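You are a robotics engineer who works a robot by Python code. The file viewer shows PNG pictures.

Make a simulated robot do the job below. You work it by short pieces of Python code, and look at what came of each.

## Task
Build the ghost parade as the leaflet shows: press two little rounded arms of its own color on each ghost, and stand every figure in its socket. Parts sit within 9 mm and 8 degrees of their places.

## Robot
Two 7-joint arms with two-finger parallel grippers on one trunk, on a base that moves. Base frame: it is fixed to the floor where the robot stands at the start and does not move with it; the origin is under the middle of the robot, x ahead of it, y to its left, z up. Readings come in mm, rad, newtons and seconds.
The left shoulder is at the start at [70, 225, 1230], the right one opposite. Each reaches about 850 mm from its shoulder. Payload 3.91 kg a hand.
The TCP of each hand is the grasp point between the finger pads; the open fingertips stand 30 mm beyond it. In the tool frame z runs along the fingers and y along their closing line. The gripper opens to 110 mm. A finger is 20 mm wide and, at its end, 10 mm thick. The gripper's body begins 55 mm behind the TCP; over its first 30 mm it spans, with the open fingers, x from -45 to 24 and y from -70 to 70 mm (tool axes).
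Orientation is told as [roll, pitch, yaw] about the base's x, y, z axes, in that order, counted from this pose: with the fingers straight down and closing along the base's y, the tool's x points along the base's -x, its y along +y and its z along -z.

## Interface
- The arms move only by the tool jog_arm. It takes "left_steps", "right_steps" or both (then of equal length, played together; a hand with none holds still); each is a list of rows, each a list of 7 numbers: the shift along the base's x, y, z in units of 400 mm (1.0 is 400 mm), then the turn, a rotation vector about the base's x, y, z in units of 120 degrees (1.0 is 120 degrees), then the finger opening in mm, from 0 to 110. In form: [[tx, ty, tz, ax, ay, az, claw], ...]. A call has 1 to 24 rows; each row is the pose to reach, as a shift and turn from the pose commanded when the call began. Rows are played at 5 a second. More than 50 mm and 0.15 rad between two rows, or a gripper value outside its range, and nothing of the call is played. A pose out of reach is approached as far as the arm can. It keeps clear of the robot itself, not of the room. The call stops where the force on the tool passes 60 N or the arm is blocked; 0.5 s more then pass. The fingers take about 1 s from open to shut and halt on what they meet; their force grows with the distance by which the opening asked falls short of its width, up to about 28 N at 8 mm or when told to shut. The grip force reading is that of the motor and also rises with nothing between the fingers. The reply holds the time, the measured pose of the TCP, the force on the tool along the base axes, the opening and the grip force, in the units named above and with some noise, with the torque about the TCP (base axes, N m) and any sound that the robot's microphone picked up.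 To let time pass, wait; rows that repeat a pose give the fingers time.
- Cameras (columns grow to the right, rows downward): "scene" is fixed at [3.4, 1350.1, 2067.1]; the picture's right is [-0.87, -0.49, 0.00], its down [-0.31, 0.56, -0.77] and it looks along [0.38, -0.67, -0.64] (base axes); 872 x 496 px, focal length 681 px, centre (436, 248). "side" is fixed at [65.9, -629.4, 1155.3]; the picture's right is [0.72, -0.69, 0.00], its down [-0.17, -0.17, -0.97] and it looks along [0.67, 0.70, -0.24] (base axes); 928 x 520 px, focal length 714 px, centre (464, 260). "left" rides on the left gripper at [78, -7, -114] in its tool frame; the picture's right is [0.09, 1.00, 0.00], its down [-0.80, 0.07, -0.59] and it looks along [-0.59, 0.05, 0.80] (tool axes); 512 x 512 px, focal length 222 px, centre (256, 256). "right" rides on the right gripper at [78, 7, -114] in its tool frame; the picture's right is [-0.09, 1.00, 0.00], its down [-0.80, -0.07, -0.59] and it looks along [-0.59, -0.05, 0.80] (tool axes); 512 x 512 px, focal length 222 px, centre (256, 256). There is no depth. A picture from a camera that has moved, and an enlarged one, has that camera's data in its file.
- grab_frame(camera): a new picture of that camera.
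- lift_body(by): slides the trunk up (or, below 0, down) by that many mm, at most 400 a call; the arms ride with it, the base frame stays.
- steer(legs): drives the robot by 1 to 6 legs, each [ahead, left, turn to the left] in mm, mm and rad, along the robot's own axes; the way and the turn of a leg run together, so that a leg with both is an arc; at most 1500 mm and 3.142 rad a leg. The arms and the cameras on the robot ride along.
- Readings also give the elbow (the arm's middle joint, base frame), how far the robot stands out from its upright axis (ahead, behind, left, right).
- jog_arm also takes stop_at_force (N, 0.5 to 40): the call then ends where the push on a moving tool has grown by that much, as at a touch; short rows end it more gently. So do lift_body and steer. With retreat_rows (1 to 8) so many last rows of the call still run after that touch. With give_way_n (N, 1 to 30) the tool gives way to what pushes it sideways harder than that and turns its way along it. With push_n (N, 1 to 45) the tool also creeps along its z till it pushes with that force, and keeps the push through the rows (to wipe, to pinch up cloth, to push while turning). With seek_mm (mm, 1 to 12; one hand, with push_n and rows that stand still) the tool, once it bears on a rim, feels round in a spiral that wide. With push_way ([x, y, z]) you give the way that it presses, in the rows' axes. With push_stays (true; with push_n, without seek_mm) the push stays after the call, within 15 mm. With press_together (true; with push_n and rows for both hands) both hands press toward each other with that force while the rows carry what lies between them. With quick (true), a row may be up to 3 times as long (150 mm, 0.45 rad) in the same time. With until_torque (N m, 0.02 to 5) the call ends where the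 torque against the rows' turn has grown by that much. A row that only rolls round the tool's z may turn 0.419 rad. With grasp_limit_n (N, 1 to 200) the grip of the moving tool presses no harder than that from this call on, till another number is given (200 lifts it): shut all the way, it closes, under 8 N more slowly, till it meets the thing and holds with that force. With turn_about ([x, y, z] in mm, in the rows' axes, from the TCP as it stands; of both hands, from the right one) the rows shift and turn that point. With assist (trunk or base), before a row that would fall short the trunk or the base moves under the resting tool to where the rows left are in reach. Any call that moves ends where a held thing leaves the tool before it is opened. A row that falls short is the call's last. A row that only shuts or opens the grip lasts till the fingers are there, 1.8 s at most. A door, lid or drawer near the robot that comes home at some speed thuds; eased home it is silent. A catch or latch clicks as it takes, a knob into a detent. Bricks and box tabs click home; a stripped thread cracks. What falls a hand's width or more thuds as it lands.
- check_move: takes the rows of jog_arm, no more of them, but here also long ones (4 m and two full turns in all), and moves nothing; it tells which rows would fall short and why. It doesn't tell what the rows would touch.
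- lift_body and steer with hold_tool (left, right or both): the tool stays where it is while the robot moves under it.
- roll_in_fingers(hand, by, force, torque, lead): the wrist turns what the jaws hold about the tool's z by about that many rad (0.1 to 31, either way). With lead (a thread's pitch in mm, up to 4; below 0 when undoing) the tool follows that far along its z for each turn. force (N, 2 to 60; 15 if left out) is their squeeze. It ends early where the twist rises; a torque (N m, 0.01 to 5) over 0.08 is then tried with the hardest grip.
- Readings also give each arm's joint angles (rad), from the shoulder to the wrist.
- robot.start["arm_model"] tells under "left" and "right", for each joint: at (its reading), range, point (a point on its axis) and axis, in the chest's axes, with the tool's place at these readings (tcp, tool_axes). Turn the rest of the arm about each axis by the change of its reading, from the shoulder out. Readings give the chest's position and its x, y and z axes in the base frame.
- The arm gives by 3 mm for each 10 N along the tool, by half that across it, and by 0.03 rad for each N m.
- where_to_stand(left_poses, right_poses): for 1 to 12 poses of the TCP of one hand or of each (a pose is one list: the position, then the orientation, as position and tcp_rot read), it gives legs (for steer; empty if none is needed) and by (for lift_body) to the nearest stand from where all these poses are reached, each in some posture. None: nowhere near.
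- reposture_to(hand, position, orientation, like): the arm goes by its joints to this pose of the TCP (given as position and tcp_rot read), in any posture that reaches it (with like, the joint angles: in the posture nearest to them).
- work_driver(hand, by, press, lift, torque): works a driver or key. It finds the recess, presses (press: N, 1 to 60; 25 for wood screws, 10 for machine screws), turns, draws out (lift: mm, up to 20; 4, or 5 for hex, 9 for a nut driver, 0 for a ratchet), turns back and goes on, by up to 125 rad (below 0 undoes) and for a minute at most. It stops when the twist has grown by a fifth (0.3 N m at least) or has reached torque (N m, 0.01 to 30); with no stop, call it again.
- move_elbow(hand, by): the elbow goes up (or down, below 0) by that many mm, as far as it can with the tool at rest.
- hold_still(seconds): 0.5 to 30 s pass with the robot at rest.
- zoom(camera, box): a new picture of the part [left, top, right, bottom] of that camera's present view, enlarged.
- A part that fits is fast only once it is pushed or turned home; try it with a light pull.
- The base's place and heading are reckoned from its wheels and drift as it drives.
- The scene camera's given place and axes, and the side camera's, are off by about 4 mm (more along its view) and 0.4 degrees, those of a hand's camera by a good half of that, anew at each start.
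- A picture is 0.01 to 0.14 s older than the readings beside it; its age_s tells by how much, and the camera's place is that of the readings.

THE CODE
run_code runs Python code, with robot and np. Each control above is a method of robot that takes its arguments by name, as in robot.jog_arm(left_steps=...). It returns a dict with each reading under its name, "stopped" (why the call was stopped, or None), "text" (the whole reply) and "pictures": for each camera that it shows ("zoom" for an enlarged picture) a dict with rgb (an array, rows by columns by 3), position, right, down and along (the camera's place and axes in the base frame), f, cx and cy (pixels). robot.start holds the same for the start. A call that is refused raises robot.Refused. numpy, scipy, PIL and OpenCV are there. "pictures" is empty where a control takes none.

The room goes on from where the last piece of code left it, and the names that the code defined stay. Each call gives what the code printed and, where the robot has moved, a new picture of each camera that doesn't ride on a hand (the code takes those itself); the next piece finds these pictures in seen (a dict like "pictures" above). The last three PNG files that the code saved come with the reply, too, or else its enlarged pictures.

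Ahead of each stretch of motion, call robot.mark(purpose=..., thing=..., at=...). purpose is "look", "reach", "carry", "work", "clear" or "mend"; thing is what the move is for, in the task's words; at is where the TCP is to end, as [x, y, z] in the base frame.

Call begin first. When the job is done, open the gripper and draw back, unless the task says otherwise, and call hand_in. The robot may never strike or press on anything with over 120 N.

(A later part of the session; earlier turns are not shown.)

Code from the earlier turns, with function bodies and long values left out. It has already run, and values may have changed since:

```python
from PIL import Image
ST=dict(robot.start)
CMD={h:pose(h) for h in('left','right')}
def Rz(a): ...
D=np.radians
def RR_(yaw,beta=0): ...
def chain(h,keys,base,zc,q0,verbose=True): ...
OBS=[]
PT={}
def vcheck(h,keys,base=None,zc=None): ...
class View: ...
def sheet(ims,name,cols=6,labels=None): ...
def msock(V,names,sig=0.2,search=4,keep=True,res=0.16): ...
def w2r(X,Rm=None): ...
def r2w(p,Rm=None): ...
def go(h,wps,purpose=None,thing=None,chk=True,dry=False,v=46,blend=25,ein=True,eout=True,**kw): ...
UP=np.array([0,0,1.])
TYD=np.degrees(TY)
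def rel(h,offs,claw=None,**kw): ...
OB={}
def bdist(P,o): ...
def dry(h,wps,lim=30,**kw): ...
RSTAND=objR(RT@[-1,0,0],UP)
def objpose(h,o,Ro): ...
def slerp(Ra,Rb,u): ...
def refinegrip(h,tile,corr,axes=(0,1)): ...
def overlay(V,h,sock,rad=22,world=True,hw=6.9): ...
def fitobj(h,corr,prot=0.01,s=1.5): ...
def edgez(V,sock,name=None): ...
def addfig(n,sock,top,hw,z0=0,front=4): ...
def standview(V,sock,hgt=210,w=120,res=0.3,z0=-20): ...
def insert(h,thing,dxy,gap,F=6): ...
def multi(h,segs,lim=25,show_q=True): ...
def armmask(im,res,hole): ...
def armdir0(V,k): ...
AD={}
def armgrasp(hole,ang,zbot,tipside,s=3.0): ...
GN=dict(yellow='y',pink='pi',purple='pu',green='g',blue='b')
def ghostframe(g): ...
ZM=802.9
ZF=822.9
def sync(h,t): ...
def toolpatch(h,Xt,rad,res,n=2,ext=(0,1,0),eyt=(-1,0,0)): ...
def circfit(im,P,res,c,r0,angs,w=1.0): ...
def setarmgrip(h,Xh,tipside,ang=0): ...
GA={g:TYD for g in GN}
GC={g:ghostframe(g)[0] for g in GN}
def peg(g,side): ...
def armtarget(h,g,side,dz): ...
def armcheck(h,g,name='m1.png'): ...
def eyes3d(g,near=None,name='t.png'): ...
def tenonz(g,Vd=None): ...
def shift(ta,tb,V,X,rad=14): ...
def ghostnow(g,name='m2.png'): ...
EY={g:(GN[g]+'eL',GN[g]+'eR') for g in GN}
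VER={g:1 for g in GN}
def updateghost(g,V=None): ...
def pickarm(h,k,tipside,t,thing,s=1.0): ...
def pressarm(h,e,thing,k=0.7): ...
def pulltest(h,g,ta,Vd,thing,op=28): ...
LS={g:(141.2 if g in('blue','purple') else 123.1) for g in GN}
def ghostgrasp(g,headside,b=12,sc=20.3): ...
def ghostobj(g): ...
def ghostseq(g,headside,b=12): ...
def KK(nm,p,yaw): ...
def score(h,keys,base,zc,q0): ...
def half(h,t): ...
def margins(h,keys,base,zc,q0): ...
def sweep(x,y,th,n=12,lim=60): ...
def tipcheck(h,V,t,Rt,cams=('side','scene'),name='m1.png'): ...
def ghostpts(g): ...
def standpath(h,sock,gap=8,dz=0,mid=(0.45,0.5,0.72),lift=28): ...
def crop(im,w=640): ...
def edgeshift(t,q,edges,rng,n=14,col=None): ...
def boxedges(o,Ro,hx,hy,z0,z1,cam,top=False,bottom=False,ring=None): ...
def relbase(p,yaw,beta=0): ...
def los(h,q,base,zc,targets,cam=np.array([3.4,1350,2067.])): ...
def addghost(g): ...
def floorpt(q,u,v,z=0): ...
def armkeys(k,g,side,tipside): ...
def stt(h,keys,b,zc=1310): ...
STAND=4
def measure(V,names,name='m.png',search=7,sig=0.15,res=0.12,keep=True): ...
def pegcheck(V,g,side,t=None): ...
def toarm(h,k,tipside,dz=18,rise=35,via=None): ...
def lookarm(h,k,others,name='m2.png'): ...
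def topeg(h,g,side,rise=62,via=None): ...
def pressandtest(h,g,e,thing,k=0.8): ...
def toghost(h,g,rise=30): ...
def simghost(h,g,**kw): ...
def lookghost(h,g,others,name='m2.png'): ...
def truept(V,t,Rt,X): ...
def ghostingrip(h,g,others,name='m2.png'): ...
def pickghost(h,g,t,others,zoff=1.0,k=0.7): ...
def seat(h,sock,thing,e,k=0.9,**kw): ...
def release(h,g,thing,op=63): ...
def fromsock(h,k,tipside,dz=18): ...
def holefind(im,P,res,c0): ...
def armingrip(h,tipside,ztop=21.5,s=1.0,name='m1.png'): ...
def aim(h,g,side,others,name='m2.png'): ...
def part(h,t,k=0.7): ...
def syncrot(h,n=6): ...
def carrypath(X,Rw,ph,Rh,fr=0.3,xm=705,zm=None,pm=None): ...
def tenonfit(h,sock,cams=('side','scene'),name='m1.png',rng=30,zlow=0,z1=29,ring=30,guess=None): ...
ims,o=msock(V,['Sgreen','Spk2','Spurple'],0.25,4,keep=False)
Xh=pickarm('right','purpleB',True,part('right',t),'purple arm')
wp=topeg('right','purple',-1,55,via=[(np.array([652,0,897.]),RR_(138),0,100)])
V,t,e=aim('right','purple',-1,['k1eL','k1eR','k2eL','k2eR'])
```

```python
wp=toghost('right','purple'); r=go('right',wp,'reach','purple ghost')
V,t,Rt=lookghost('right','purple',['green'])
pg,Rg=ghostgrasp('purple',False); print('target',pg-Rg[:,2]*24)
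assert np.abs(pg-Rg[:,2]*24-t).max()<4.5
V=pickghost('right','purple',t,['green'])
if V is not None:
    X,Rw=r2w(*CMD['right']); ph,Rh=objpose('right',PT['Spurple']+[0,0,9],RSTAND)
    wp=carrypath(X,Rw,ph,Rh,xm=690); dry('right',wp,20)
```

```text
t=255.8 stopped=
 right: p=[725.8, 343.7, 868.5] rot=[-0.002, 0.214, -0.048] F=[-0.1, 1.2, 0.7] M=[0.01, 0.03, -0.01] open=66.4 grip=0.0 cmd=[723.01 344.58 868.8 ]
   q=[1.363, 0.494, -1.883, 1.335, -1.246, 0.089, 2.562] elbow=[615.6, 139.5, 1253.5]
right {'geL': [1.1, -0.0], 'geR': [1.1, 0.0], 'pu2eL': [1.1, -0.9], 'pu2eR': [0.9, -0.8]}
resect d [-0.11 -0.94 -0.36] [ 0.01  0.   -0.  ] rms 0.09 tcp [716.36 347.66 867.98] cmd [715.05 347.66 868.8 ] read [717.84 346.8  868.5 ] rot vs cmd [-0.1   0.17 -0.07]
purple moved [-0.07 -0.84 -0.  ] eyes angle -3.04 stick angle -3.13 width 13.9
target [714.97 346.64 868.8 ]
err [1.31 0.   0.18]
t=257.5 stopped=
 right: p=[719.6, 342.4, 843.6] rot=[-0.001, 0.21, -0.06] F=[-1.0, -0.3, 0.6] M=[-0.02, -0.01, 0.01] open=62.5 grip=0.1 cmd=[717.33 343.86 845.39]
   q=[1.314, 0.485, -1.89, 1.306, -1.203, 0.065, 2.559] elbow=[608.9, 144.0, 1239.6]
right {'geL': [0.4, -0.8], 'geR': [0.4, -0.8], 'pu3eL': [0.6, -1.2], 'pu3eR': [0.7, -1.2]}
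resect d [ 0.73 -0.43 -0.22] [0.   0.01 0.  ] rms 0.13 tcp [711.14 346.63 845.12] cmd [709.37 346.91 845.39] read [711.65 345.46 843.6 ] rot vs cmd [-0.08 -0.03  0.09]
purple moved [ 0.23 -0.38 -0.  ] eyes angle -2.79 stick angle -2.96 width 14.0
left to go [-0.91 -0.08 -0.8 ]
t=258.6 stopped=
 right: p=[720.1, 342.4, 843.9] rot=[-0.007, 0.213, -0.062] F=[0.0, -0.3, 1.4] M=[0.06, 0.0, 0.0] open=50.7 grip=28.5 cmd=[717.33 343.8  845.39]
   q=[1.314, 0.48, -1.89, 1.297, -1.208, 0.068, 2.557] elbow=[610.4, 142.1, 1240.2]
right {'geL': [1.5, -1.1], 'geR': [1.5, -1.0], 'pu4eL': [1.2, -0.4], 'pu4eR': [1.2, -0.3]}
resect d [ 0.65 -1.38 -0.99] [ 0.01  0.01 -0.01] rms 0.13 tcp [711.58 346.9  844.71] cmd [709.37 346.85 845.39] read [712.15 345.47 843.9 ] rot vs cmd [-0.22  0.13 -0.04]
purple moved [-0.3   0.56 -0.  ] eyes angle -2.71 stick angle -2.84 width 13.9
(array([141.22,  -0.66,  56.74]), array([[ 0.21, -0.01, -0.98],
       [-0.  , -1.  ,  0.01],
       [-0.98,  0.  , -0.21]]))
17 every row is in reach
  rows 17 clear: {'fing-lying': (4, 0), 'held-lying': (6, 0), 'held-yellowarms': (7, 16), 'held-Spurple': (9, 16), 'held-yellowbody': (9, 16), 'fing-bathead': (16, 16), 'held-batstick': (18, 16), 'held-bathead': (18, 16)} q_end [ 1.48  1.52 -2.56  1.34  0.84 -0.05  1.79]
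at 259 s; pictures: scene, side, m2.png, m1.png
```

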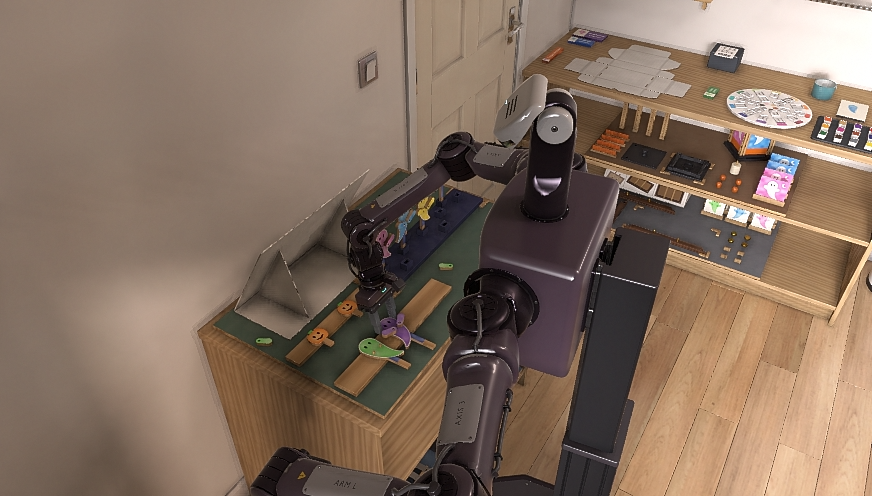

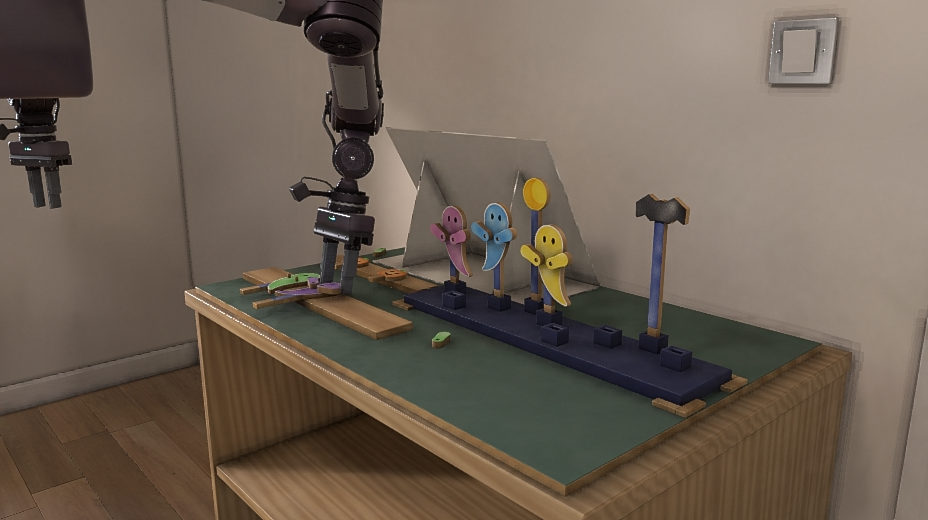

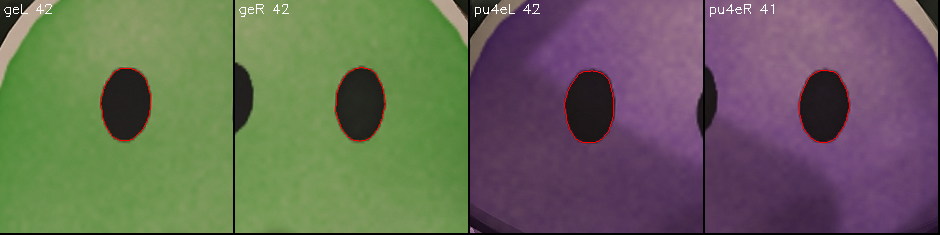

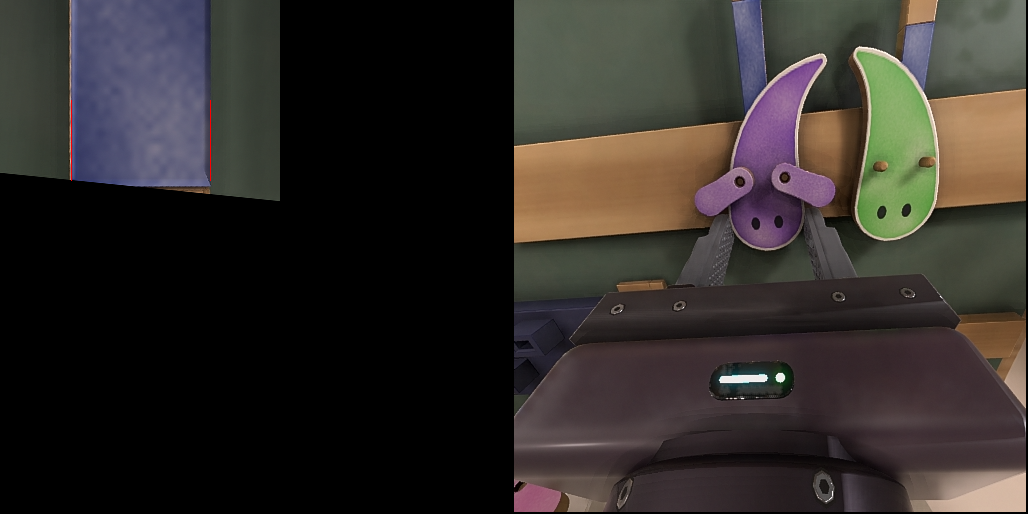

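```python
r=go('right',wp,'carry','purple ghost')
e=tenonfit('right','Spurple')
Image.fromarray(View('right',STAND).p['rgb']).save('m2.png')
```

```text
t=263.0 stopped=
 right: p=[791.3, -128.1, 998.3] rot=[0.02, -1.359, -0.079] F=[0.2, -0.2, 0.0] M=[0.0, 0.0, 0.0] open=50.6 grip=27.6 cmd=[ 789.55 -127.83 1000.03]
   q=[1.513, 1.529, -2.58, 1.353, 0.834, -0.045, 1.777] elbow=[386.2, -57.3, 1295.2]
side tenon [ 4.75 -4.75] socket [ 0.5 -0.5]
scene tenon [-2.25 -2.25] socket [1.   0.25]
shift [1.72 0.08 0.59] res px [ 0.2 -0.2  0.2  0.7] tenon end - socket [ 2.83 -0.06  9.15]
at 263 s; pictures: scene, side, m1.png, m2.png
```

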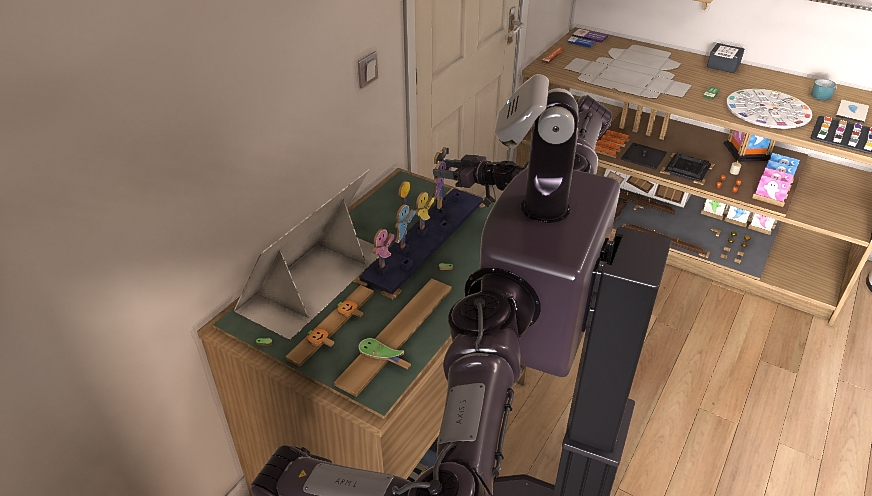

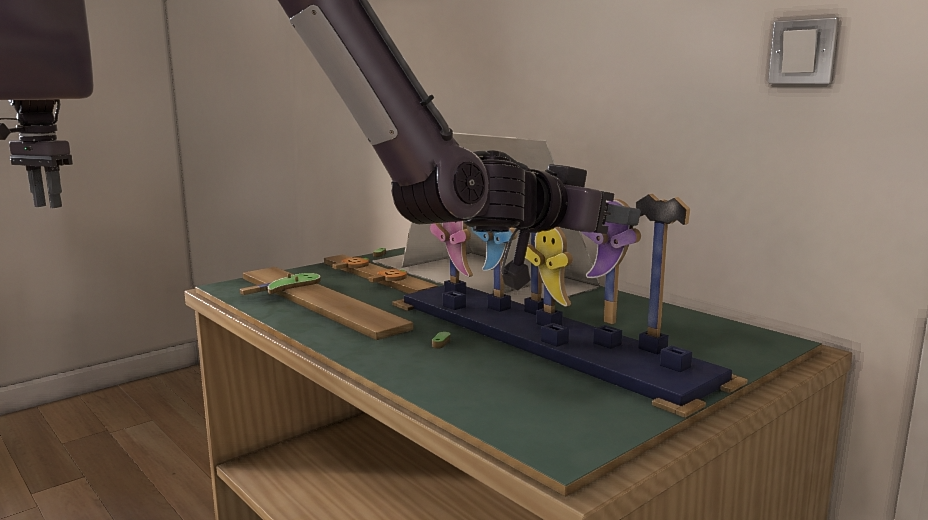

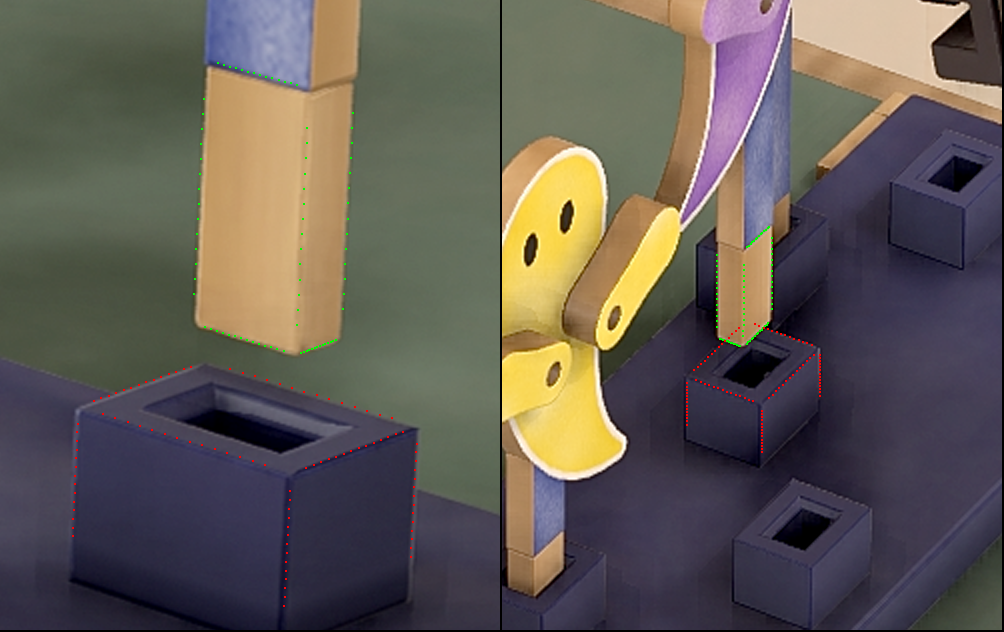

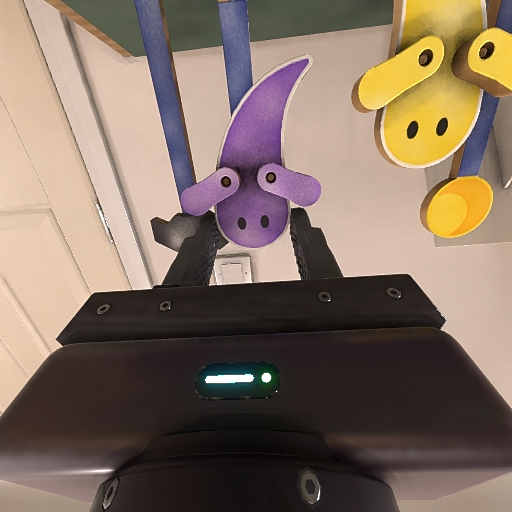

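```python
z=seat('right','Spurple','purple ghost',e,rng=16)
```

```text
side tenon [ 2.   -8.75] socket [ 0.5  -0.75]
scene tenon [-3.  -2.5] socket [0.75 0.75]
shift [1.59 0.73 1.33] res px [ 0.3 -0.3  0.3  1. ] tenon end - socket [ 0.7  -0.06  2.71]
t=267.1 stopped=stopped in row 12 (right hand): the force on the tool changed by as much as was asked; the commanded pose now 
 right: p=[789.8, -126.8, 968.9] rot=[0.005, -1.372, -0.067] F=[0.7, 0.3, 1.4] M=[-0.01, -0.08, 0.01] open=50.6 grip=27.8 cmd=[ 786.43 -127.72  969.82]
   q=[1.077, 1.428, -2.264, 1.237, 0.942, -0.099, 1.84] elbow=[409.4, -49.5, 1273.7]
depth 21.3
paint edge 9.85
at 267 s; pictures: scene, side, m1.png, m2.png
```

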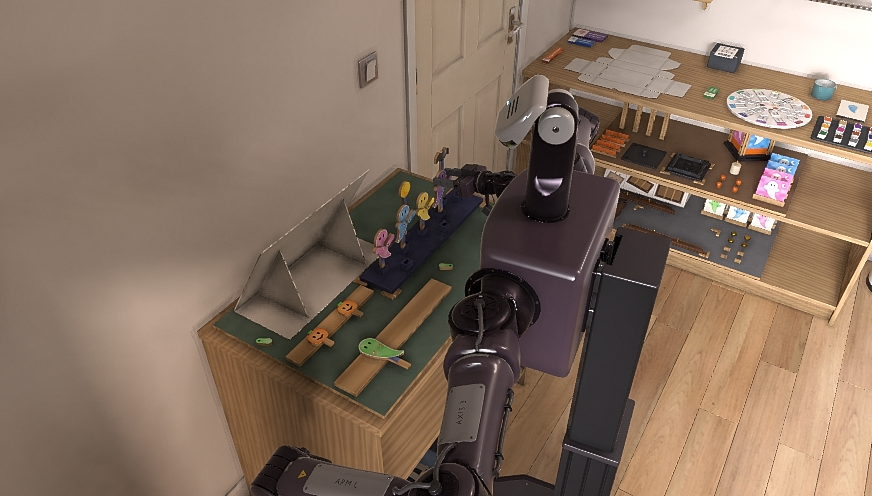

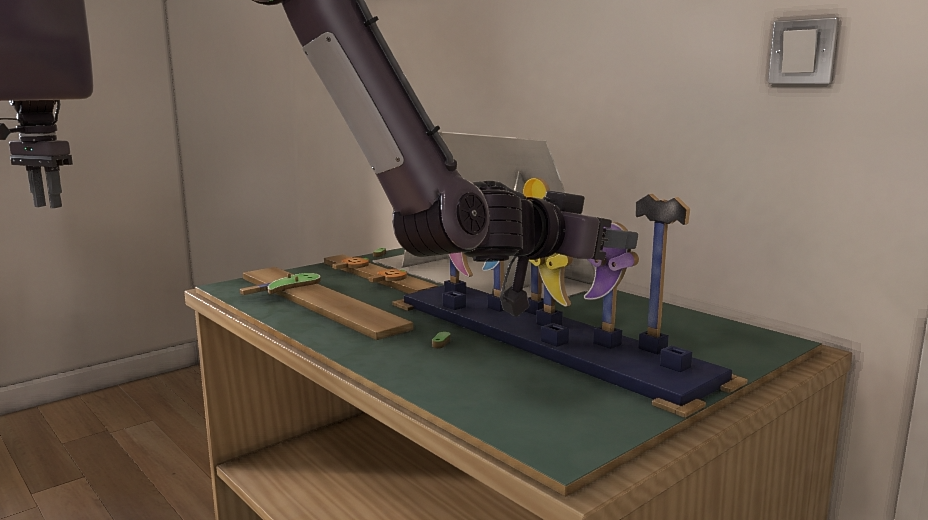

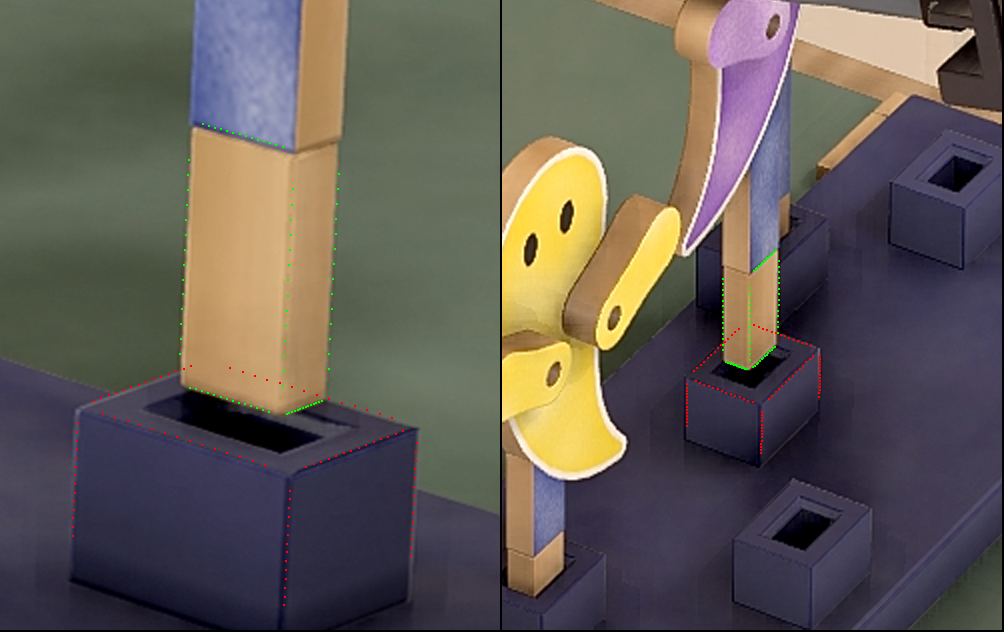

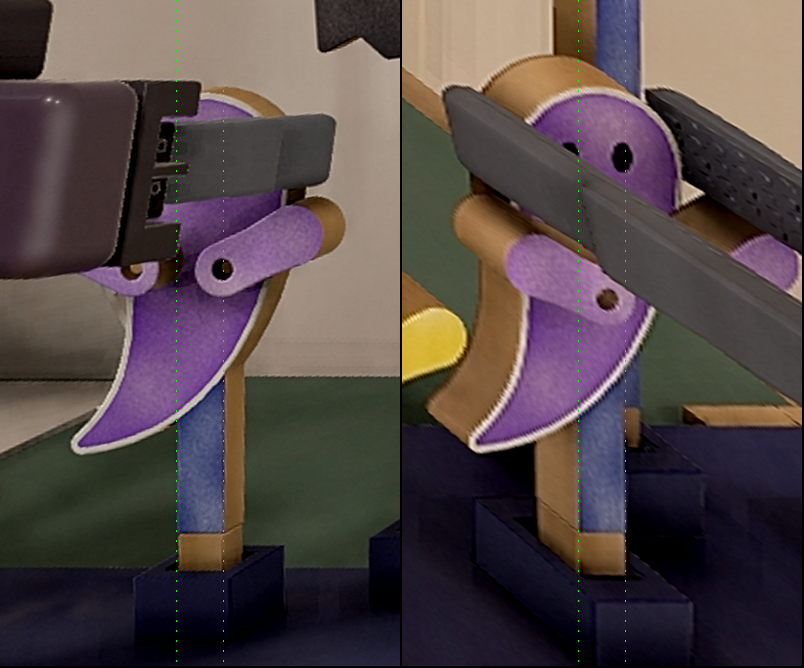

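```python
Vs=View('scene',0,1); o=measure(Vs,['greenB','greenA']+list(EY['green']),'m2.png',6,keep=False)
a,im=armdir0(Vs,'greenB'); print(a,PT['greenB'],[(x[1]) for x in OBS if x[3]=='greenB']); sheet([im],'m1.png')
AD['greenB']=TYD-150
def leangrasp(hole,ang,zbot,b=30,sc=2.3,low=1.6):
    d=np.array([np.cos(D(ang)),np.sin(D(ang)),0]); sb,cb=np.sin(D(b)),np.cos(D(b))
    return np.r_[hole[:2],zbot]+d*(sc-10*cb+30*sb)+UP*(low+10*sb+30*cb), RR_(ang+180,-b)
base=tuple(ST['robot x, y, heading'])
for b in(27,30,34):
    pg,Rg=leangrasp(PT['greenB'],AD['greenB'],ZM,b); ph,Rh=leangrasp(peg('green',-1),GA['green']-65,ZF,b); p0,R0_=armgrasp(peg('green',1),GA['green']+65,ZF+2.3,False,1)
    ks=[('A',p0+[0,0,30],R0_),('pre',pg-Rg[:,2]*60,Rg),('g',pg,Rg),('up',pg+[-30,-10,55],Rg),('hov',ph+[0,0,30],Rh),('on',ph,Rh)]
    ks=[(n,*w2r(p,R_)) for n,p,R_ in ks]; print(b,Rg[:,2],vcheck('right',ks))
    if b==30: res,q=chain('right',ks,base,1313,ST['right_joint angles'])
for k in('leaf','braceL','braceL2','pumpkins'): print(k,OB[k][0].round(),OB[k][1].round())
```

```text
scene {'greenB': [0.1, -0.2], 'greenA': [0.0, 0.0], 'geL': [-0.0, -0.0], 'geR': [-0.1, 0.1]}
-152.41152577433402 [956.46 544.16 812.91] ['scene', 'side']
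27 [ 0.4   0.21 -0.89] row 3 (row 3: joint 3 at its end (1 is at the shoulder); short by 30.0 mm and 0.0 rad; another posture of the arm reaches the last pose; with assist the robot looks for a place from which the rows are in reach)
30 [ 0.44  0.23 -0.87] row 3 (row 3: joint 3 at its end (1 is at the shoulder); short by 19.0 mm and 0.0 rad; another posture of the arm reaches the last pose; with assist the robot looks for a place from which the rows are in reach)
A          e=0.000 worst=0.000 [ 1.39  0.34 -1.89  1.57 -1.19 -0.17  1.81] elbow [ 631.  186. 1257.] j5 [ 699.  442. 1149.]
pre        e=0.001 worst=0.001 [ 1.27  0.05 -1.78  0.72 -0.7  -0.19  1.84] elbow [ 625.  273. 1221.] j5 [ 823.  451. 1118.]
g          e=0.110 worst=0.110 [ 1.21 -0.25 -2.56  0.3  -0.38  0.3   2.4 ] elbow [ 596.  351. 1198.] j5 [ 811.  476. 1059.]
up         e=0.000 worst=0.001 [ 1.49 -0.08 -2.41  0.83 -0.46  0.09  2.41] elbow [ 632.  305. 1277.] j5 [ 804.  468. 1117.]
hov        e=0.000 worst=0.001 [ 1.73  0.48 -2.56  1.68 -0.23  0.39  0.96] elbow [ 622.  139. 1342.] j5 [ 710.  293. 1118.]
on         e=0.000 worst=0.000 [ 1.65  0.45 -2.55  1.6  -0.21  0.38  0.94] elbow [ 626.  147. 1319.] j5 [ 711.  294. 1089.]
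34 [ 0.5   0.26 -0.83] row 3 (row 3: the arm is stretched; short by 8.0 mm and 0.0 rad; another posture of the arm reaches the last pose; with assist the robot looks for a place from which the rows are in reach)
leaf [1002.  282.  936.] [  2. 210. 150.]
braceL [985. 408. 870.] [70.  2. 70.]
braceL2 [970. 409. 960.] [25.  2. 45.]
pumpkins [825. 405. 812.] [ 42. 150.  11.]
at 267 s; pictures: scene, side, m2.png, m1.png
```

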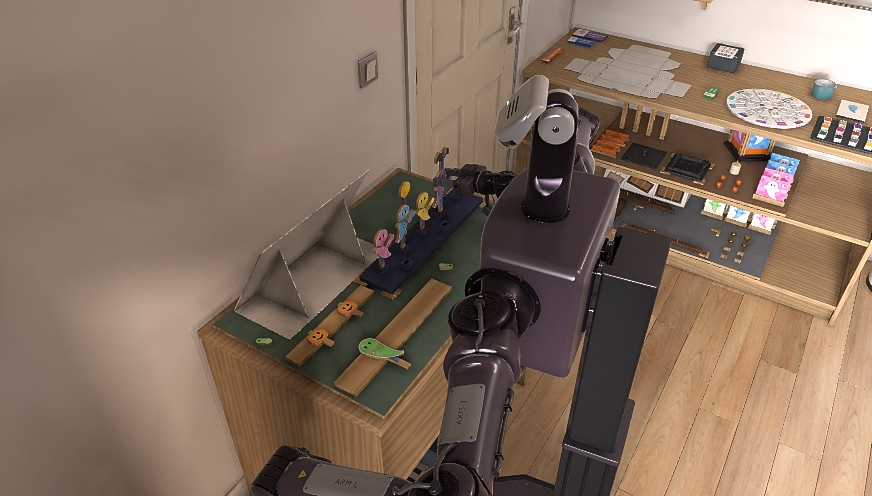

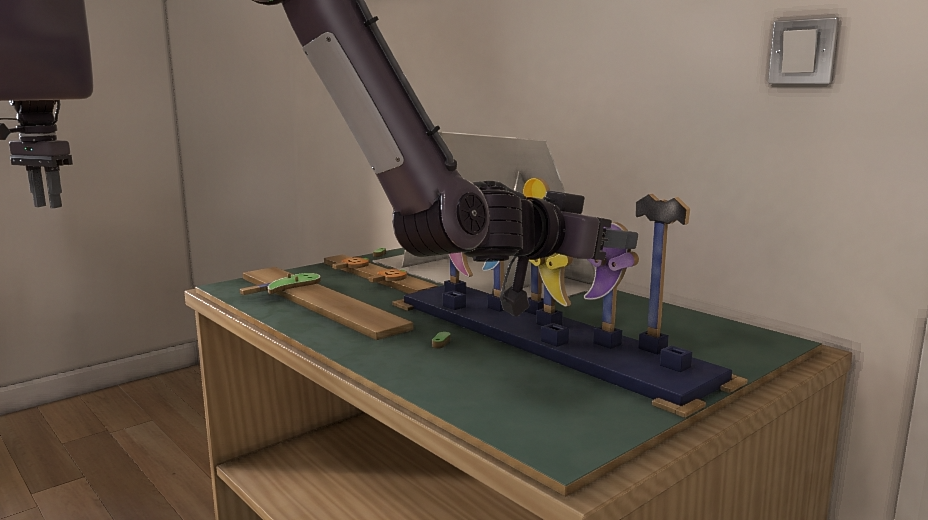

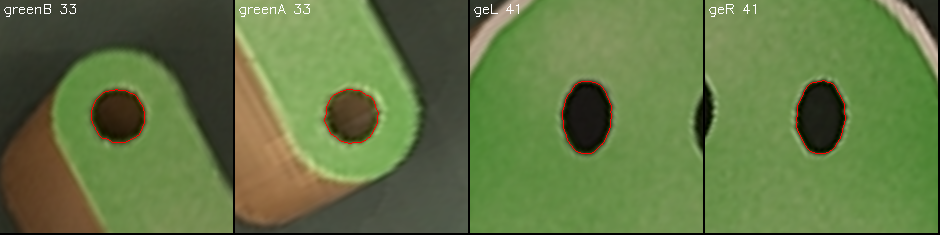

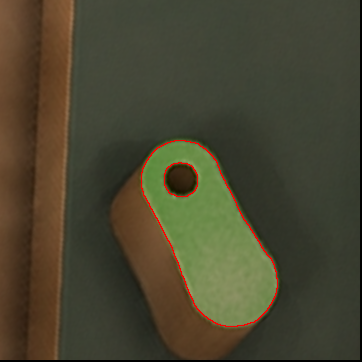

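```python
LS['k1']=LS['k2']=51.2
for g in('k1','k2'):
    EY[g]=(g+'eL',g+'eR'); GC[g]=(PT[g+'eL']+PT[g+'eR'])/2; GA[g]=TYD; VER[g]=1; GN[g]=g+'v'
    print(g,GC[g],(PT[g+'tL']+PT[g+'tR'])/2)
def pumpgrasp(g,b=12,sc=-7.0):
    Rg_=Rz(D(GA[g])); Rm=RR_(GA[g]+180,-b); tip=GC[g]+Rg_@[sc,0,-8+1.0+10*np.sin(D(b))]; return tip-30*Rm[:,2],Rm
def pumpseq(g,sock,b=12):
    p,Rm=pumpgrasp(g,b); o,Ro=ghostobj(g); a,Ra=Rm.T@(o-p),Rm.T@Ro; Rs=RSTAND@Ra.T; ps=PT[sock]+[0,0,10]-Rs@a
    return [('pre',p+[-20,0,60],Rm),(g,p,Rm),('up',p+[-40,0,50],Rm),('front',ps+[-50,0,25],Rs),('hover',ps,Rs),('in',ps-[0,0,30],Rs),('back',ps+[-60,0,-10],Rs)]
def W2(ks): return [(n,*w2r(p,R_)) for n,p,R_ in ks]
pg,Rg=leangrasp(PT['greenB'],AD['greenB'],ZM,30); ph,Rh=leangrasp(peg('green',-1),GA['green']-65,ZF,30); p0,R0_=armgrasp(peg('green',1),GA['green']+65,ZF+2.3,False,1)
kB=W2([('A',p0+[0,0,30],R0_),('pre',pg-Rg[:,2]*60,Rg),('g',pg,Rg),('up',pg+[-30,-10,55],Rg),('hov',ph+[0,0,30],Rh),('on',ph,Rh)])
for b in[(246,459,0.094),(246,459,0.25),(246,459,0.32),(246,459,0.4),(248,520,0.15),(248,520,0.25)]:
    print('==',b)
    print(' B ',vcheck('right',kB,b,1313)); print(' G ',vcheck('right',W2(armkeys('greenA','green',1,False)+ghostseq('green',False)),b,1313))
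    print(' P1',vcheck('right',W2(ghostseq('green',False)[3:4]+[('m',np.array([690,100,950.]),RR_(85))]+pumpseq('k1','Spk2')),b,1313)); print(' P2',vcheck('right',W2(ghostseq('green',False)[3:4]+[('m',np.array([690,100,950.]),RR_(85))]+pumpseq('k2','Spk1')),b,1313))
```

```text
k1 [831.42 346.25 822.91] [779.74 348.19 822.96]
k2 [837.02 466.19 822.95] [785.53 467.63 822.81]
== (246, 459, 0.094)
 B  row 3 (row 3: the arm is stretched; short by 18.0 mm and 0.0 rad; another posture of the arm reaches the last pose; with assist the robot looks for a place from which the rows are in reach)
 G  every row is in reach
 P1 row 6 (row 6: the arm would meet the robot's body; short by 225.0 mm and 1.239 rad; another posture of the arm reaches the last pose; with assist the robot looks for a place from which the rows are in reach)
 P2 row 4, 5, 6, 7, 8, 9 (row 4: the arm would meet the robot's body; short by 52.0 mm and 0.0 rad; another posture of the arm reaches the last pose; with assist the robot looks for a place from which the rows are in reach)
== (246, 459, 0.25)
 B  every row is in reach
 G  every row is in reach
 P1 every row is in reach
 P2 every row is in reach
== (246, 459, 0.32)
 B  every row is in reach
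 G  every row is in reach
 P1 row 3, 4, 5, 6 (row 3: joint 1, 2 at its end (1 is at the shoulder); short by 44.0 mm and 0.262 rad; another posture of the arm reaches the last pose; with assist the robot looks for a place from which the rows are in reach)
 P2 row 3, 4, 5, 6, 7, 8, 9 (row 3: joint 1, 2 at its end (1 is at the shoulder); short by 114.0 mm and 0.524 rad; another posture of the arm reaches the last pose; with assist the robot looks for a place from which the rows are in reach)
== (246, 459, 0.4)
 B  every row is in reach
 G  every row is in reach
 P1 row 2, 3, 4, 5 (row 2: joint 1, 5 at its end (1 is at the shoulder); short by 277.0 mm and 1.641 rad; another posture of the arm reaches the last pose; with assist the robot looks for a place from which the rows are in reach)
 P2 row 2, 3, 4, 5, 6 (row 2: joint 1, 5 at its end (1 is at the shoulder); short by 277.0 mm and 1.641 rad; another posture of the arm reaches the last pose; with assist the robot looks for a place from which the rows are in reach)
== (248, 520, 0.15)
 B  every row is in reach
 G  row 10, 11, 12 (row 10: joint 1, 3 at its end (1 is at the shoulder); short by 43.0 mm and 0.0 rad; another posture of the arm reaches the last pose; with assist the robot looks for a place from which the rows are in reach)
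 P1 row 3, 4, 5, 6 (row 3: joint 1, 2 at its end (1 is at the shoulder); short by 78.0 mm and 0.524 rad; another posture of the arm reaches the last pose; with assist the robot looks for a place from which the rows are in reach)
 P2 row 3, 4, 5, 6, 7, 8, 9 (row 3: joint 1, 2 at its end (1 is at the shoulder); short by 149.0 mm and 0.698 rad; another posture of the arm reaches the last pose; with assist the robot looks for a place from which the rows are in reach)
== (248, 520, 0.25)
 B  every row is in reach
 G  row 10, 11, 12 (row 10: joint 3 at its end (1 is at the shoulder); short by 27.0 mm and 0.0 rad; another posture of the arm reaches the last pose; with assist the robot looks for a place from which the rows are in reach)
 P1 row 3, 4, 5, 6 (row 3: joint 1, 2 at its end (1 is at the shoulder); short by 44.0 mm and 0.262 rad; another posture of the arm reaches the last pose; with assist the robot looks for a place from which the rows are in reach)
 P2 row 3, 4, 5, 6 (row 3: joint 1, 2 at its end (1 is at the shoulder); short by 108.0 mm and 0.489 rad; another posture of the arm reaches the last pose; with assist the robot looks for a place from which the rows are in reach)
at 267 s; pictures: scene, side
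```

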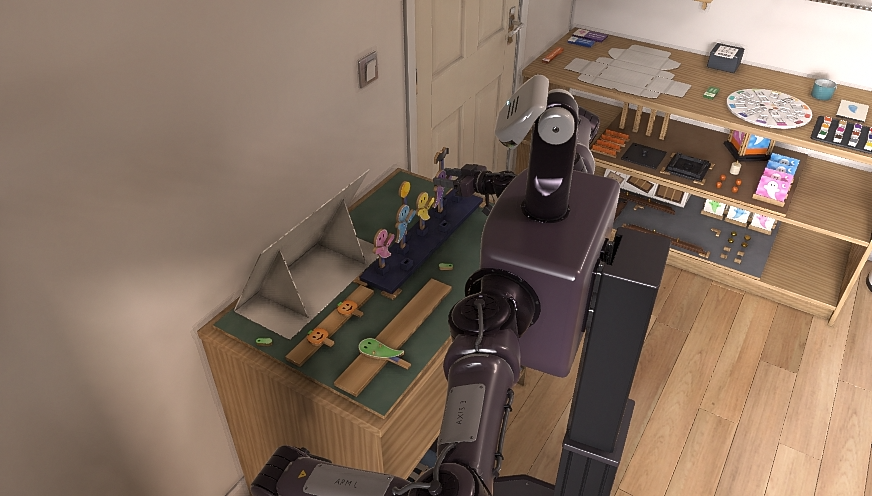

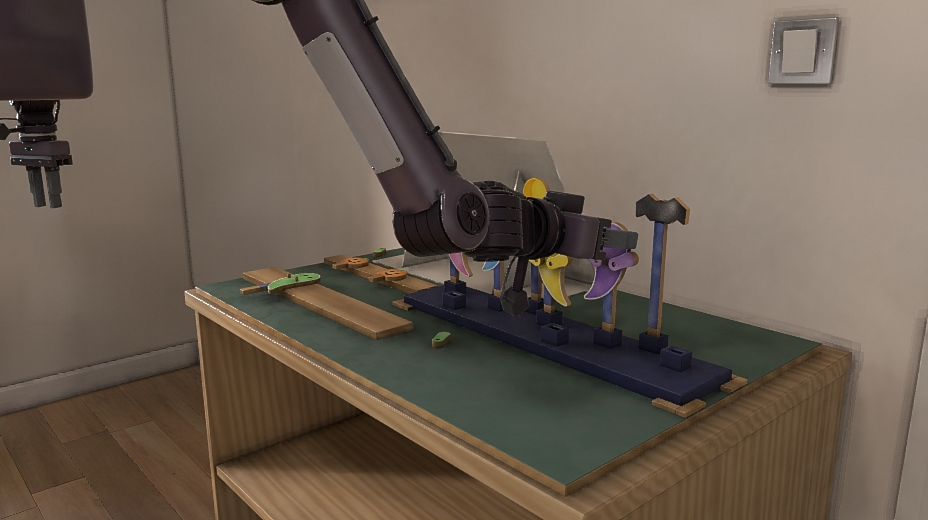

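```python
for b in[(246,459,0.25),(246,459,0.3)]:
    print('==',b)
    res,q=chain('right',kB,b,1313,[1.3,0.4,-1.85,1.5,-1.2,-0.2,1.7])
    res,q=chain('right',W2([ghostseq('green',False)[i] for i in(0,1,3,5)]),b,1313,q)
    res,q=chain('right',W2([('m',np.array([690,100,950.]),RR_(85))]+[pumpseq('k1','Spk2')[i] for i in(0,1,3,5)]+[('m',np.array([690,200,950.]),RR_(177))]+[pumpseq('k2','Spk1')[i] for i in(0,1,3,5,6)]),b,1313,q)
```

```text
== (246, 459, 0.25)
A          e=0.000 worst=0.000 [ 1.33  0.58 -1.82  1.72 -1.22 -0.25  1.85] elbow [ 655.  178. 1247.] j5 [ 705.  441. 1148.]
pre        e=0.000 worst=0.000 [ 1.25  0.36 -1.7   1.01 -0.71 -0.32  1.88] elbow [ 659.  242. 1220.] j5 [ 831.  445. 1117.]
g          e=0.000 worst=0.000 [ 1.16  0.12 -1.74  0.55 -0.6  -0.15  1.76] elbow [ 643.  311. 1191.] j5 [ 847.  467. 1065.]
up         e=0.000 worst=0.000 [ 1.25  0.36 -1.69  1.03 -0.72 -0.33  1.89] elbow [ 659.  242. 1221.] j5 [ 828.  449. 1120.]
hov        e=0.000 worst=0.000 [ 1.43  0.93 -2.06  1.77 -0.67  0.22  0.67] elbow [ 614.   82. 1277.] j5 [ 724.  294. 1120.]
on         e=0.000 worst=0.000 [ 1.36  0.89 -2.08  1.69 -0.61  0.22  0.64] elbow [ 619.   93. 1263.] j5 [ 724.  294. 1090.]
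pre        e=0.000 worst=0.000 [ 1.36  0.55 -1.76  1.44 -1.33  0.06  2.75] elbow [ 659.  186. 1256.] j5 [ 783.  428. 1165.]
green      e=0.000 worst=0.000 [ 1.26  0.51 -1.81  1.34 -1.22  0.02  2.71] elbow [ 655.  198. 1227.] j5 [ 776.  426. 1105.]
front      e=0.000 worst=0.001 [ 2.04  2.19 -2.54  1.14  0.36  0.6   1.4 ] elbow [ 300.  -19. 1223.] j5 [ 471. -175. 1056.]
in         e=0.000 worst=0.001 [ 2.67  2.24 -2.56  0.82 -0.26  0.65  0.81] elbow [ 370.    8. 1147.] j5 [ 548. -184. 1034.]
m          e=0.000 worst=0.000 [ 1.62  1.6  -1.96  1.87 -1.25 -0.1   0.59] elbow [ 458.  -30. 1306.] j5 [ 700.   91. 1215.]
pre        e=0.000 worst=0.000 [ 1.54  0.55 -2.09  1.16 -1.2   0.35 -0.64] elbow [ 665.  186. 1297.] j5 [ 853.  356. 1166.]
k1         e=0.001 worst=0.001 [ 1.4   0.4  -2.15  0.86 -1.11  0.43 -0.73] elbow [ 667.  229. 1255.] j5 [ 870.  362. 1105.]
front      e=0.001 worst=0.001 [ 0.59  1.45 -2.33  1.36  1.46 -0.37 -1.36] elbow [ 463.  -24. 1264.] j5 [439. -87. 986.]
in         e=0.000 worst=0.000 [ 0.54  1.22 -2.3   1.03  1.35 -0.48 -1.18] elbow [ 489.    2. 1207.] j5 [494. -94. 938.]
m          e=0.000 worst=0.001 [ 1.32  1.39 -1.64  1.98 -1.29 -0.17 -0.7 ] elbow [ 513.   -7. 1294.] j5 [ 706.  189. 1214.]
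pre        e=0.000 worst=0.001 [ 1.35  0.21 -1.71  0.74 -1.43  0.15 -0.74] elbow [ 665.  287. 1247.] j5 [ 872.  468. 1167.]
k2         e=0.001 worst=0.001 [ 1.26 -0.09 -2.29  0.26 -1.2   0.7  -0.75] elbow [ 634.  369. 1212.] j5 [ 863.  494. 1097.]
front      e=0.000 worst=0.001 [ 0.14  1.32 -1.62  1.86  1.46 -0.42 -2.06] elbow [ 456.  -15. 1220.] j5 [447. 116. 966.]
in         e=0.000 worst=0.000 [ 0.2   1.16 -1.57  1.57  1.29 -0.44 -1.92] elbow [ 467.    7. 1178.] j5 [498. 113. 915.]
back       e=0.000 worst=0.000 [ 0.04  1.22 -1.54  1.73  1.46 -0.39 -2.04] elbow [ 447.   -6. 1190.] j5 [437. 117. 933.]
== (246, 459, 0.3)
A          e=0.000 worst=0.000 [ 1.32  0.65 -1.82  1.76 -1.22 -0.26  1.87] elbow [ 663.  178. 1249.] j5 [ 706.  441. 1148.]
pre        e=0.000 worst=0.000 [ 1.25  0.45 -1.7   1.08 -0.7  -0.34  1.91] elbow [ 668.  236. 1223.] j5 [ 832.  445. 1117.]
g          e=0.001 worst=0.001 [ 1.16  0.24 -1.74  0.69 -0.6  -0.2   1.8 ] elbow [ 657.  296. 1194.] j5 [ 849.  464. 1066.]
up         e=0.000 worst=0.001 [ 1.25  0.45 -1.69  1.1  -0.71 -0.35  1.92] elbow [ 669.  236. 1224.] j5 [ 830.  448. 1120.]
hov        e=0.000 worst=0.000 [ 1.42  1.02 -2.06  1.81 -0.67  0.2   0.66] elbow [ 618.   81. 1278.] j5 [ 725.  293. 1120.]
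on         e=0.000 worst=0.000 [ 1.35  0.97 -2.08  1.73 -0.6   0.2   0.63] elbow [ 624.   92. 1265.] j5 [ 725.  293. 1090.]
pre        e=0.000 worst=0.000 [ 1.36  0.63 -1.76  1.5  -1.32  0.06  2.78] elbow [ 667.  184. 1258.] j5 [ 783.  428. 1165.]
green      e=0.000 worst=0.000 [ 1.26  0.59 -1.81  1.4  -1.21  0.01  2.73] elbow [ 663.  196. 1230.] j5 [ 776.  426. 1105.]
front      e=0.000 worst=0.001 [ 1.98  2.22 -2.54  1.11  0.44  0.61  1.47] elbow [ 313.  -15. 1229.] j5 [ 471. -174. 1053.]
in         e=0.000 worst=0.001 [ 2.55  2.24 -2.56  0.82 -0.12  0.69  0.95] elbow [ 375.    9. 1157.] j5 [ 549. -179. 1030.]
m          e=0.000 worst=0.000 [ 1.33  1.68 -1.7   1.89 -1.22 -0.09  0.59] elbow [ 459.  -26. 1314.] j5 [ 700.   91. 1215.]
pre        e=0.000 worst=0.000 [ 1.4   0.68 -1.8   1.17 -1.35  0.17 -0.73] elbow [ 665.  171. 1268.] j5 [ 865.  349. 1167.]
k1         e=0.001 worst=0.001 [ 1.3   0.52 -1.86  0.87 -1.25  0.23 -0.84] elbow [ 669.  214. 1236.] j5 [ 883.  353. 1107.]
front      e=0.047 worst=0.047 [ 0.77  1.49 -2.56  1.39  1.46 -0.4  -1.33] elbow [ 484.  -15. 1276.] j5 [ 449.  -88. 1002.]
in         e=0.000 worst=0.001 [ 0.41  1.24 -2.22  1.01  1.38 -0.51 -1.15] elbow [ 499.   10. 1205.] j5 [495. -95. 939.]
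m          e=0.000 worst=0.001 [ 1.13  1.48 -1.47  2.01 -1.29 -0.17 -0.71] elbow [ 513.   -5. 1295.] j5 [ 706.  188. 1214.]
pre        e=0.000 worst=0.001 [ 1.31  0.33 -1.61  0.83 -1.46  0.06 -0.72] elbow [ 675.  275. 1240.] j5 [ 876.  463. 1167.]
k2         e=0.001 worst=0.001 [ 1.23  0.02 -1.83  0.24 -1.35  0.29 -0.97] elbow [ 649.  361. 1210.] j5 [ 888.  478. 1106.]
front      e=0.000 worst=0.001 [-0.2   1.32 -1.28  1.86  1.46 -0.39 -2.07] elbow [ 456.  -12. 1222.] j5 [447. 118. 967.]
in         e=0.000 worst=0.000 [-0.1   1.16 -1.23  1.59  1.26 -0.37 -1.95] elbow [ 457.    8. 1177.] j5 [497. 117. 916.]
back       e=0.000 worst=0.000 [-0.21  1.21 -1.29  1.73  1.45 -0.35 -2.04] elbow [ 446.   -3. 1192.] j5 [436. 120. 934.]
at 267 s; pictures: none, as the robot has not moved
```

```python
release('right','purple','purple ghost')
X,Rw=r2w(*CMD['right']); pg,Rg=armgrasp(PT['greenA'],AD['greenA'],ZM+2.3,False,1.0)
wp=[(X-Rw[:,2]*62+[0,0,4],Rw,63,22),(np.array([682,-25,945.]),slerp(Rw,Rg,0.6),42,60),(pg+[0,-6,70],Rg,28,35),(pg+[0,0,18],Rg,28)]
pl=dry('right',wp,35)
r=go('right',wp,'reach','green arm')
V,t,ok=lookarm('right','greenA',[])
Vs=View('scene',0,1); Vd=View('side',0,1); print(edgez(Vd,'Spurple')); sheet([standview(Vd,'Spurple',180),standview(Vs,'Spurple',180)],'t.png',2)
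```

```text
14 every row is in reach
  rows 14 clear: {'fing-purplearms': (13, 0), 'fing-purplehead': (14, 0), 'fing-cab': (21, 13), 'fing-yellowarms': (31, 0), 'fing-purplebody': (33, 0)} q_end [ 1.08  1.28 -1.63  1.56 -1.04 -0.13  1.45]
t=271.1 stopped=
 right: p=[687.4, 55.9, 852.1] rot=[-0.005, 0.002, 0.465] F=[0.0, 0.3, -0.1] M=[0.0, 0.03, 0.01] open=28.8 grip=0.1 cmd=[683.46  55.68 853.2 ]
   q=[0.977, 1.279, -1.504, 1.543, -1.058, -0.152, 1.421] elbow=[452.9, -31.6, 1262.7]
right {'greenA': [2.0, -0.8]}
using ['greenA']
resect d [ 1.47 -1.37 -0.23] [0.01 0.01 0.  ] rms 0.09 tcp [679.82  59.27 853.55] cmd [677.12  58.55 853.2 ] read [681.06  58.79 852.1 ] rot vs cmd [-0.25 -0.09 -0.01]
direction 20.7 mapped 26.94146978027994
9.45
at 271 s; pictures: scene, side, m2.png, m1.png, t.png
```

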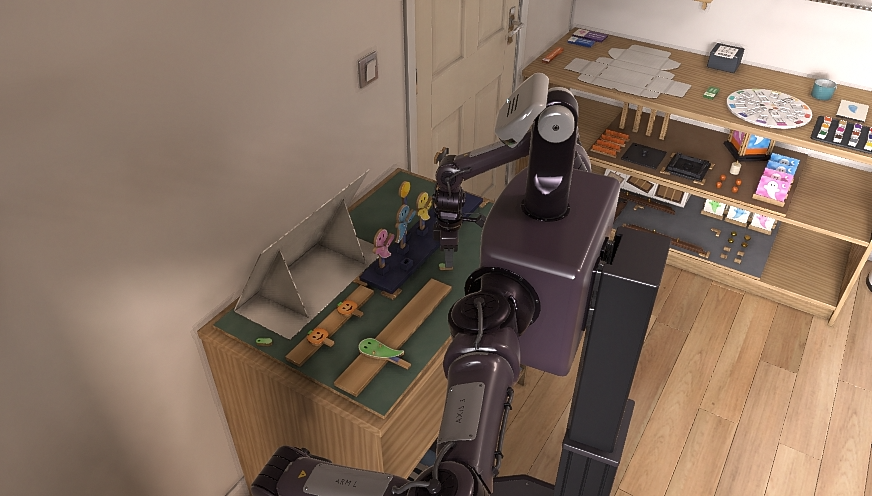

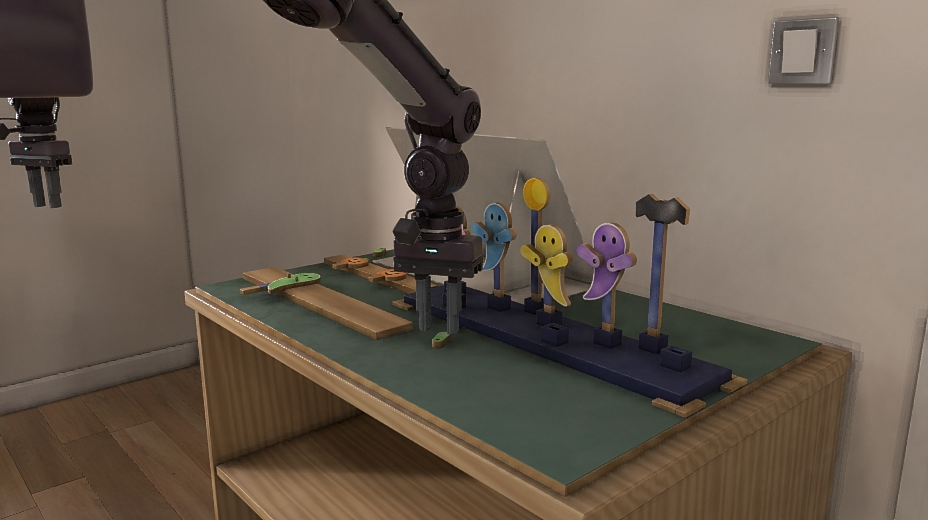

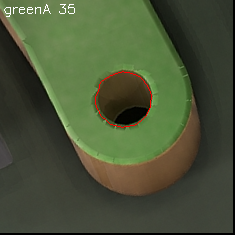

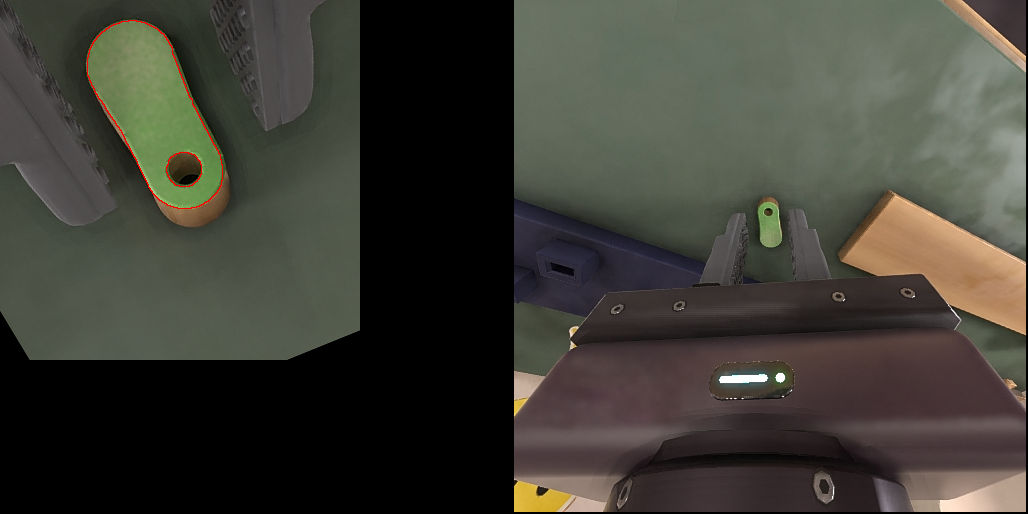

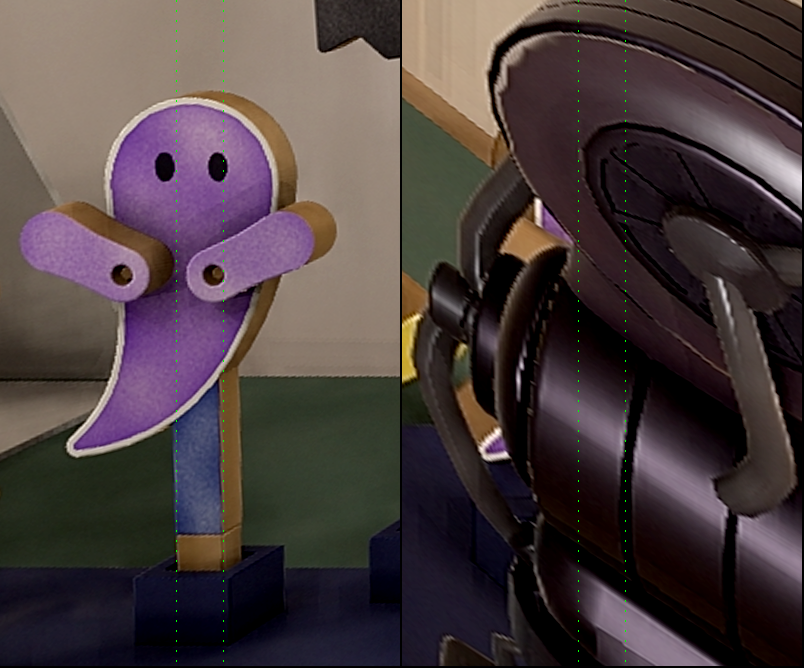

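```python
Xh=pickarm('right','greenA',False,part('right',t,0.8),'green arm')
assert 14<ST['right_opening']<17 and np.hypot(*Xh[:2])<3.5
wp=topeg('right','green',1,55); dry('right',wp,25)
r=go('right',wp,'carry','green arm')
V,t,e=aim('right','green',1,['k1eL','k1eR','k2eL','k2eR'])
sheet([pegcheck(V,'green',-1),V.p['rgb']],'m3.png',2)
```

```text
t=272.9 stopped=
 right: p=[683.8, 55.5, 835.3] rot=[-0.007, 0.002, 0.465] F=[0.4, 0.4, 0.0] M=[0.03, 0.0, 0.01] open=15.3 grip=27.9 cmd=[683.46  55.68 835.2 ]
   q=[0.944, 1.258, -1.517, 1.511, -1.011, -0.155, 1.407] elbow=[455.5, -29.3, 1254.1]
hole [ 0.12  0.05 21.5 ] [ 0.  -0.  21.5] 3.25 hub [-0.19  0.02 21.5 ] 8.14 tip [-23.11   0.27  21.5 ] 8.82 L 39.89 z from size 21.9 ang -0.7 -> [-0.08  0.01 21.74]
12 every row is in reach
  rows 12 clear: {'held-lying': (4, 11), 'fing-lying': (6, 11), 'held-cab': (22, 0), 'fing-cab': (24, 0)} q_end [ 1.11  0.36 -1.56  1.45 -1.36 -0.4   1.63]
t=276.5 stopped=
 right: p=[686.6, 443.8, 865.0] rot=[-0.001, 0.001, 1.074] F=[-1.1, 0.6, 0.0] M=[-0.02, -0.01, 0.04] open=15.3 grip=28.1 cmd=[686.07 443.98 867.64]
   q=[1.285, 0.361, -1.794, 1.524, -1.229, -0.255, 1.742] elbow=[619.4, 180.7, 1225.5]
right {'geL': [0.7, 0.6], 'geR': [0.8, 0.6], 'k1eL': [1.0, 0.3]}
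right {}
using ['geL', 'geR', 'k1eL']
resect d [ 0.17 -0.79 -0.01] [ 0.01  0.01 -0.03] rms 0.21 tcp [677.27 447.62 865.46] cmd [677.55 446.85 867.64] read [678.08 446.68 865.  ] rot vs cmd [ 0.02  0.   -0.2 ]
hole - peg [-0.28  0.78 10.82] arm angle 64.8 tilt [-0.    0.02]
at 277 s; pictures: scene, side, m1.png, m2.png, m3.png
```

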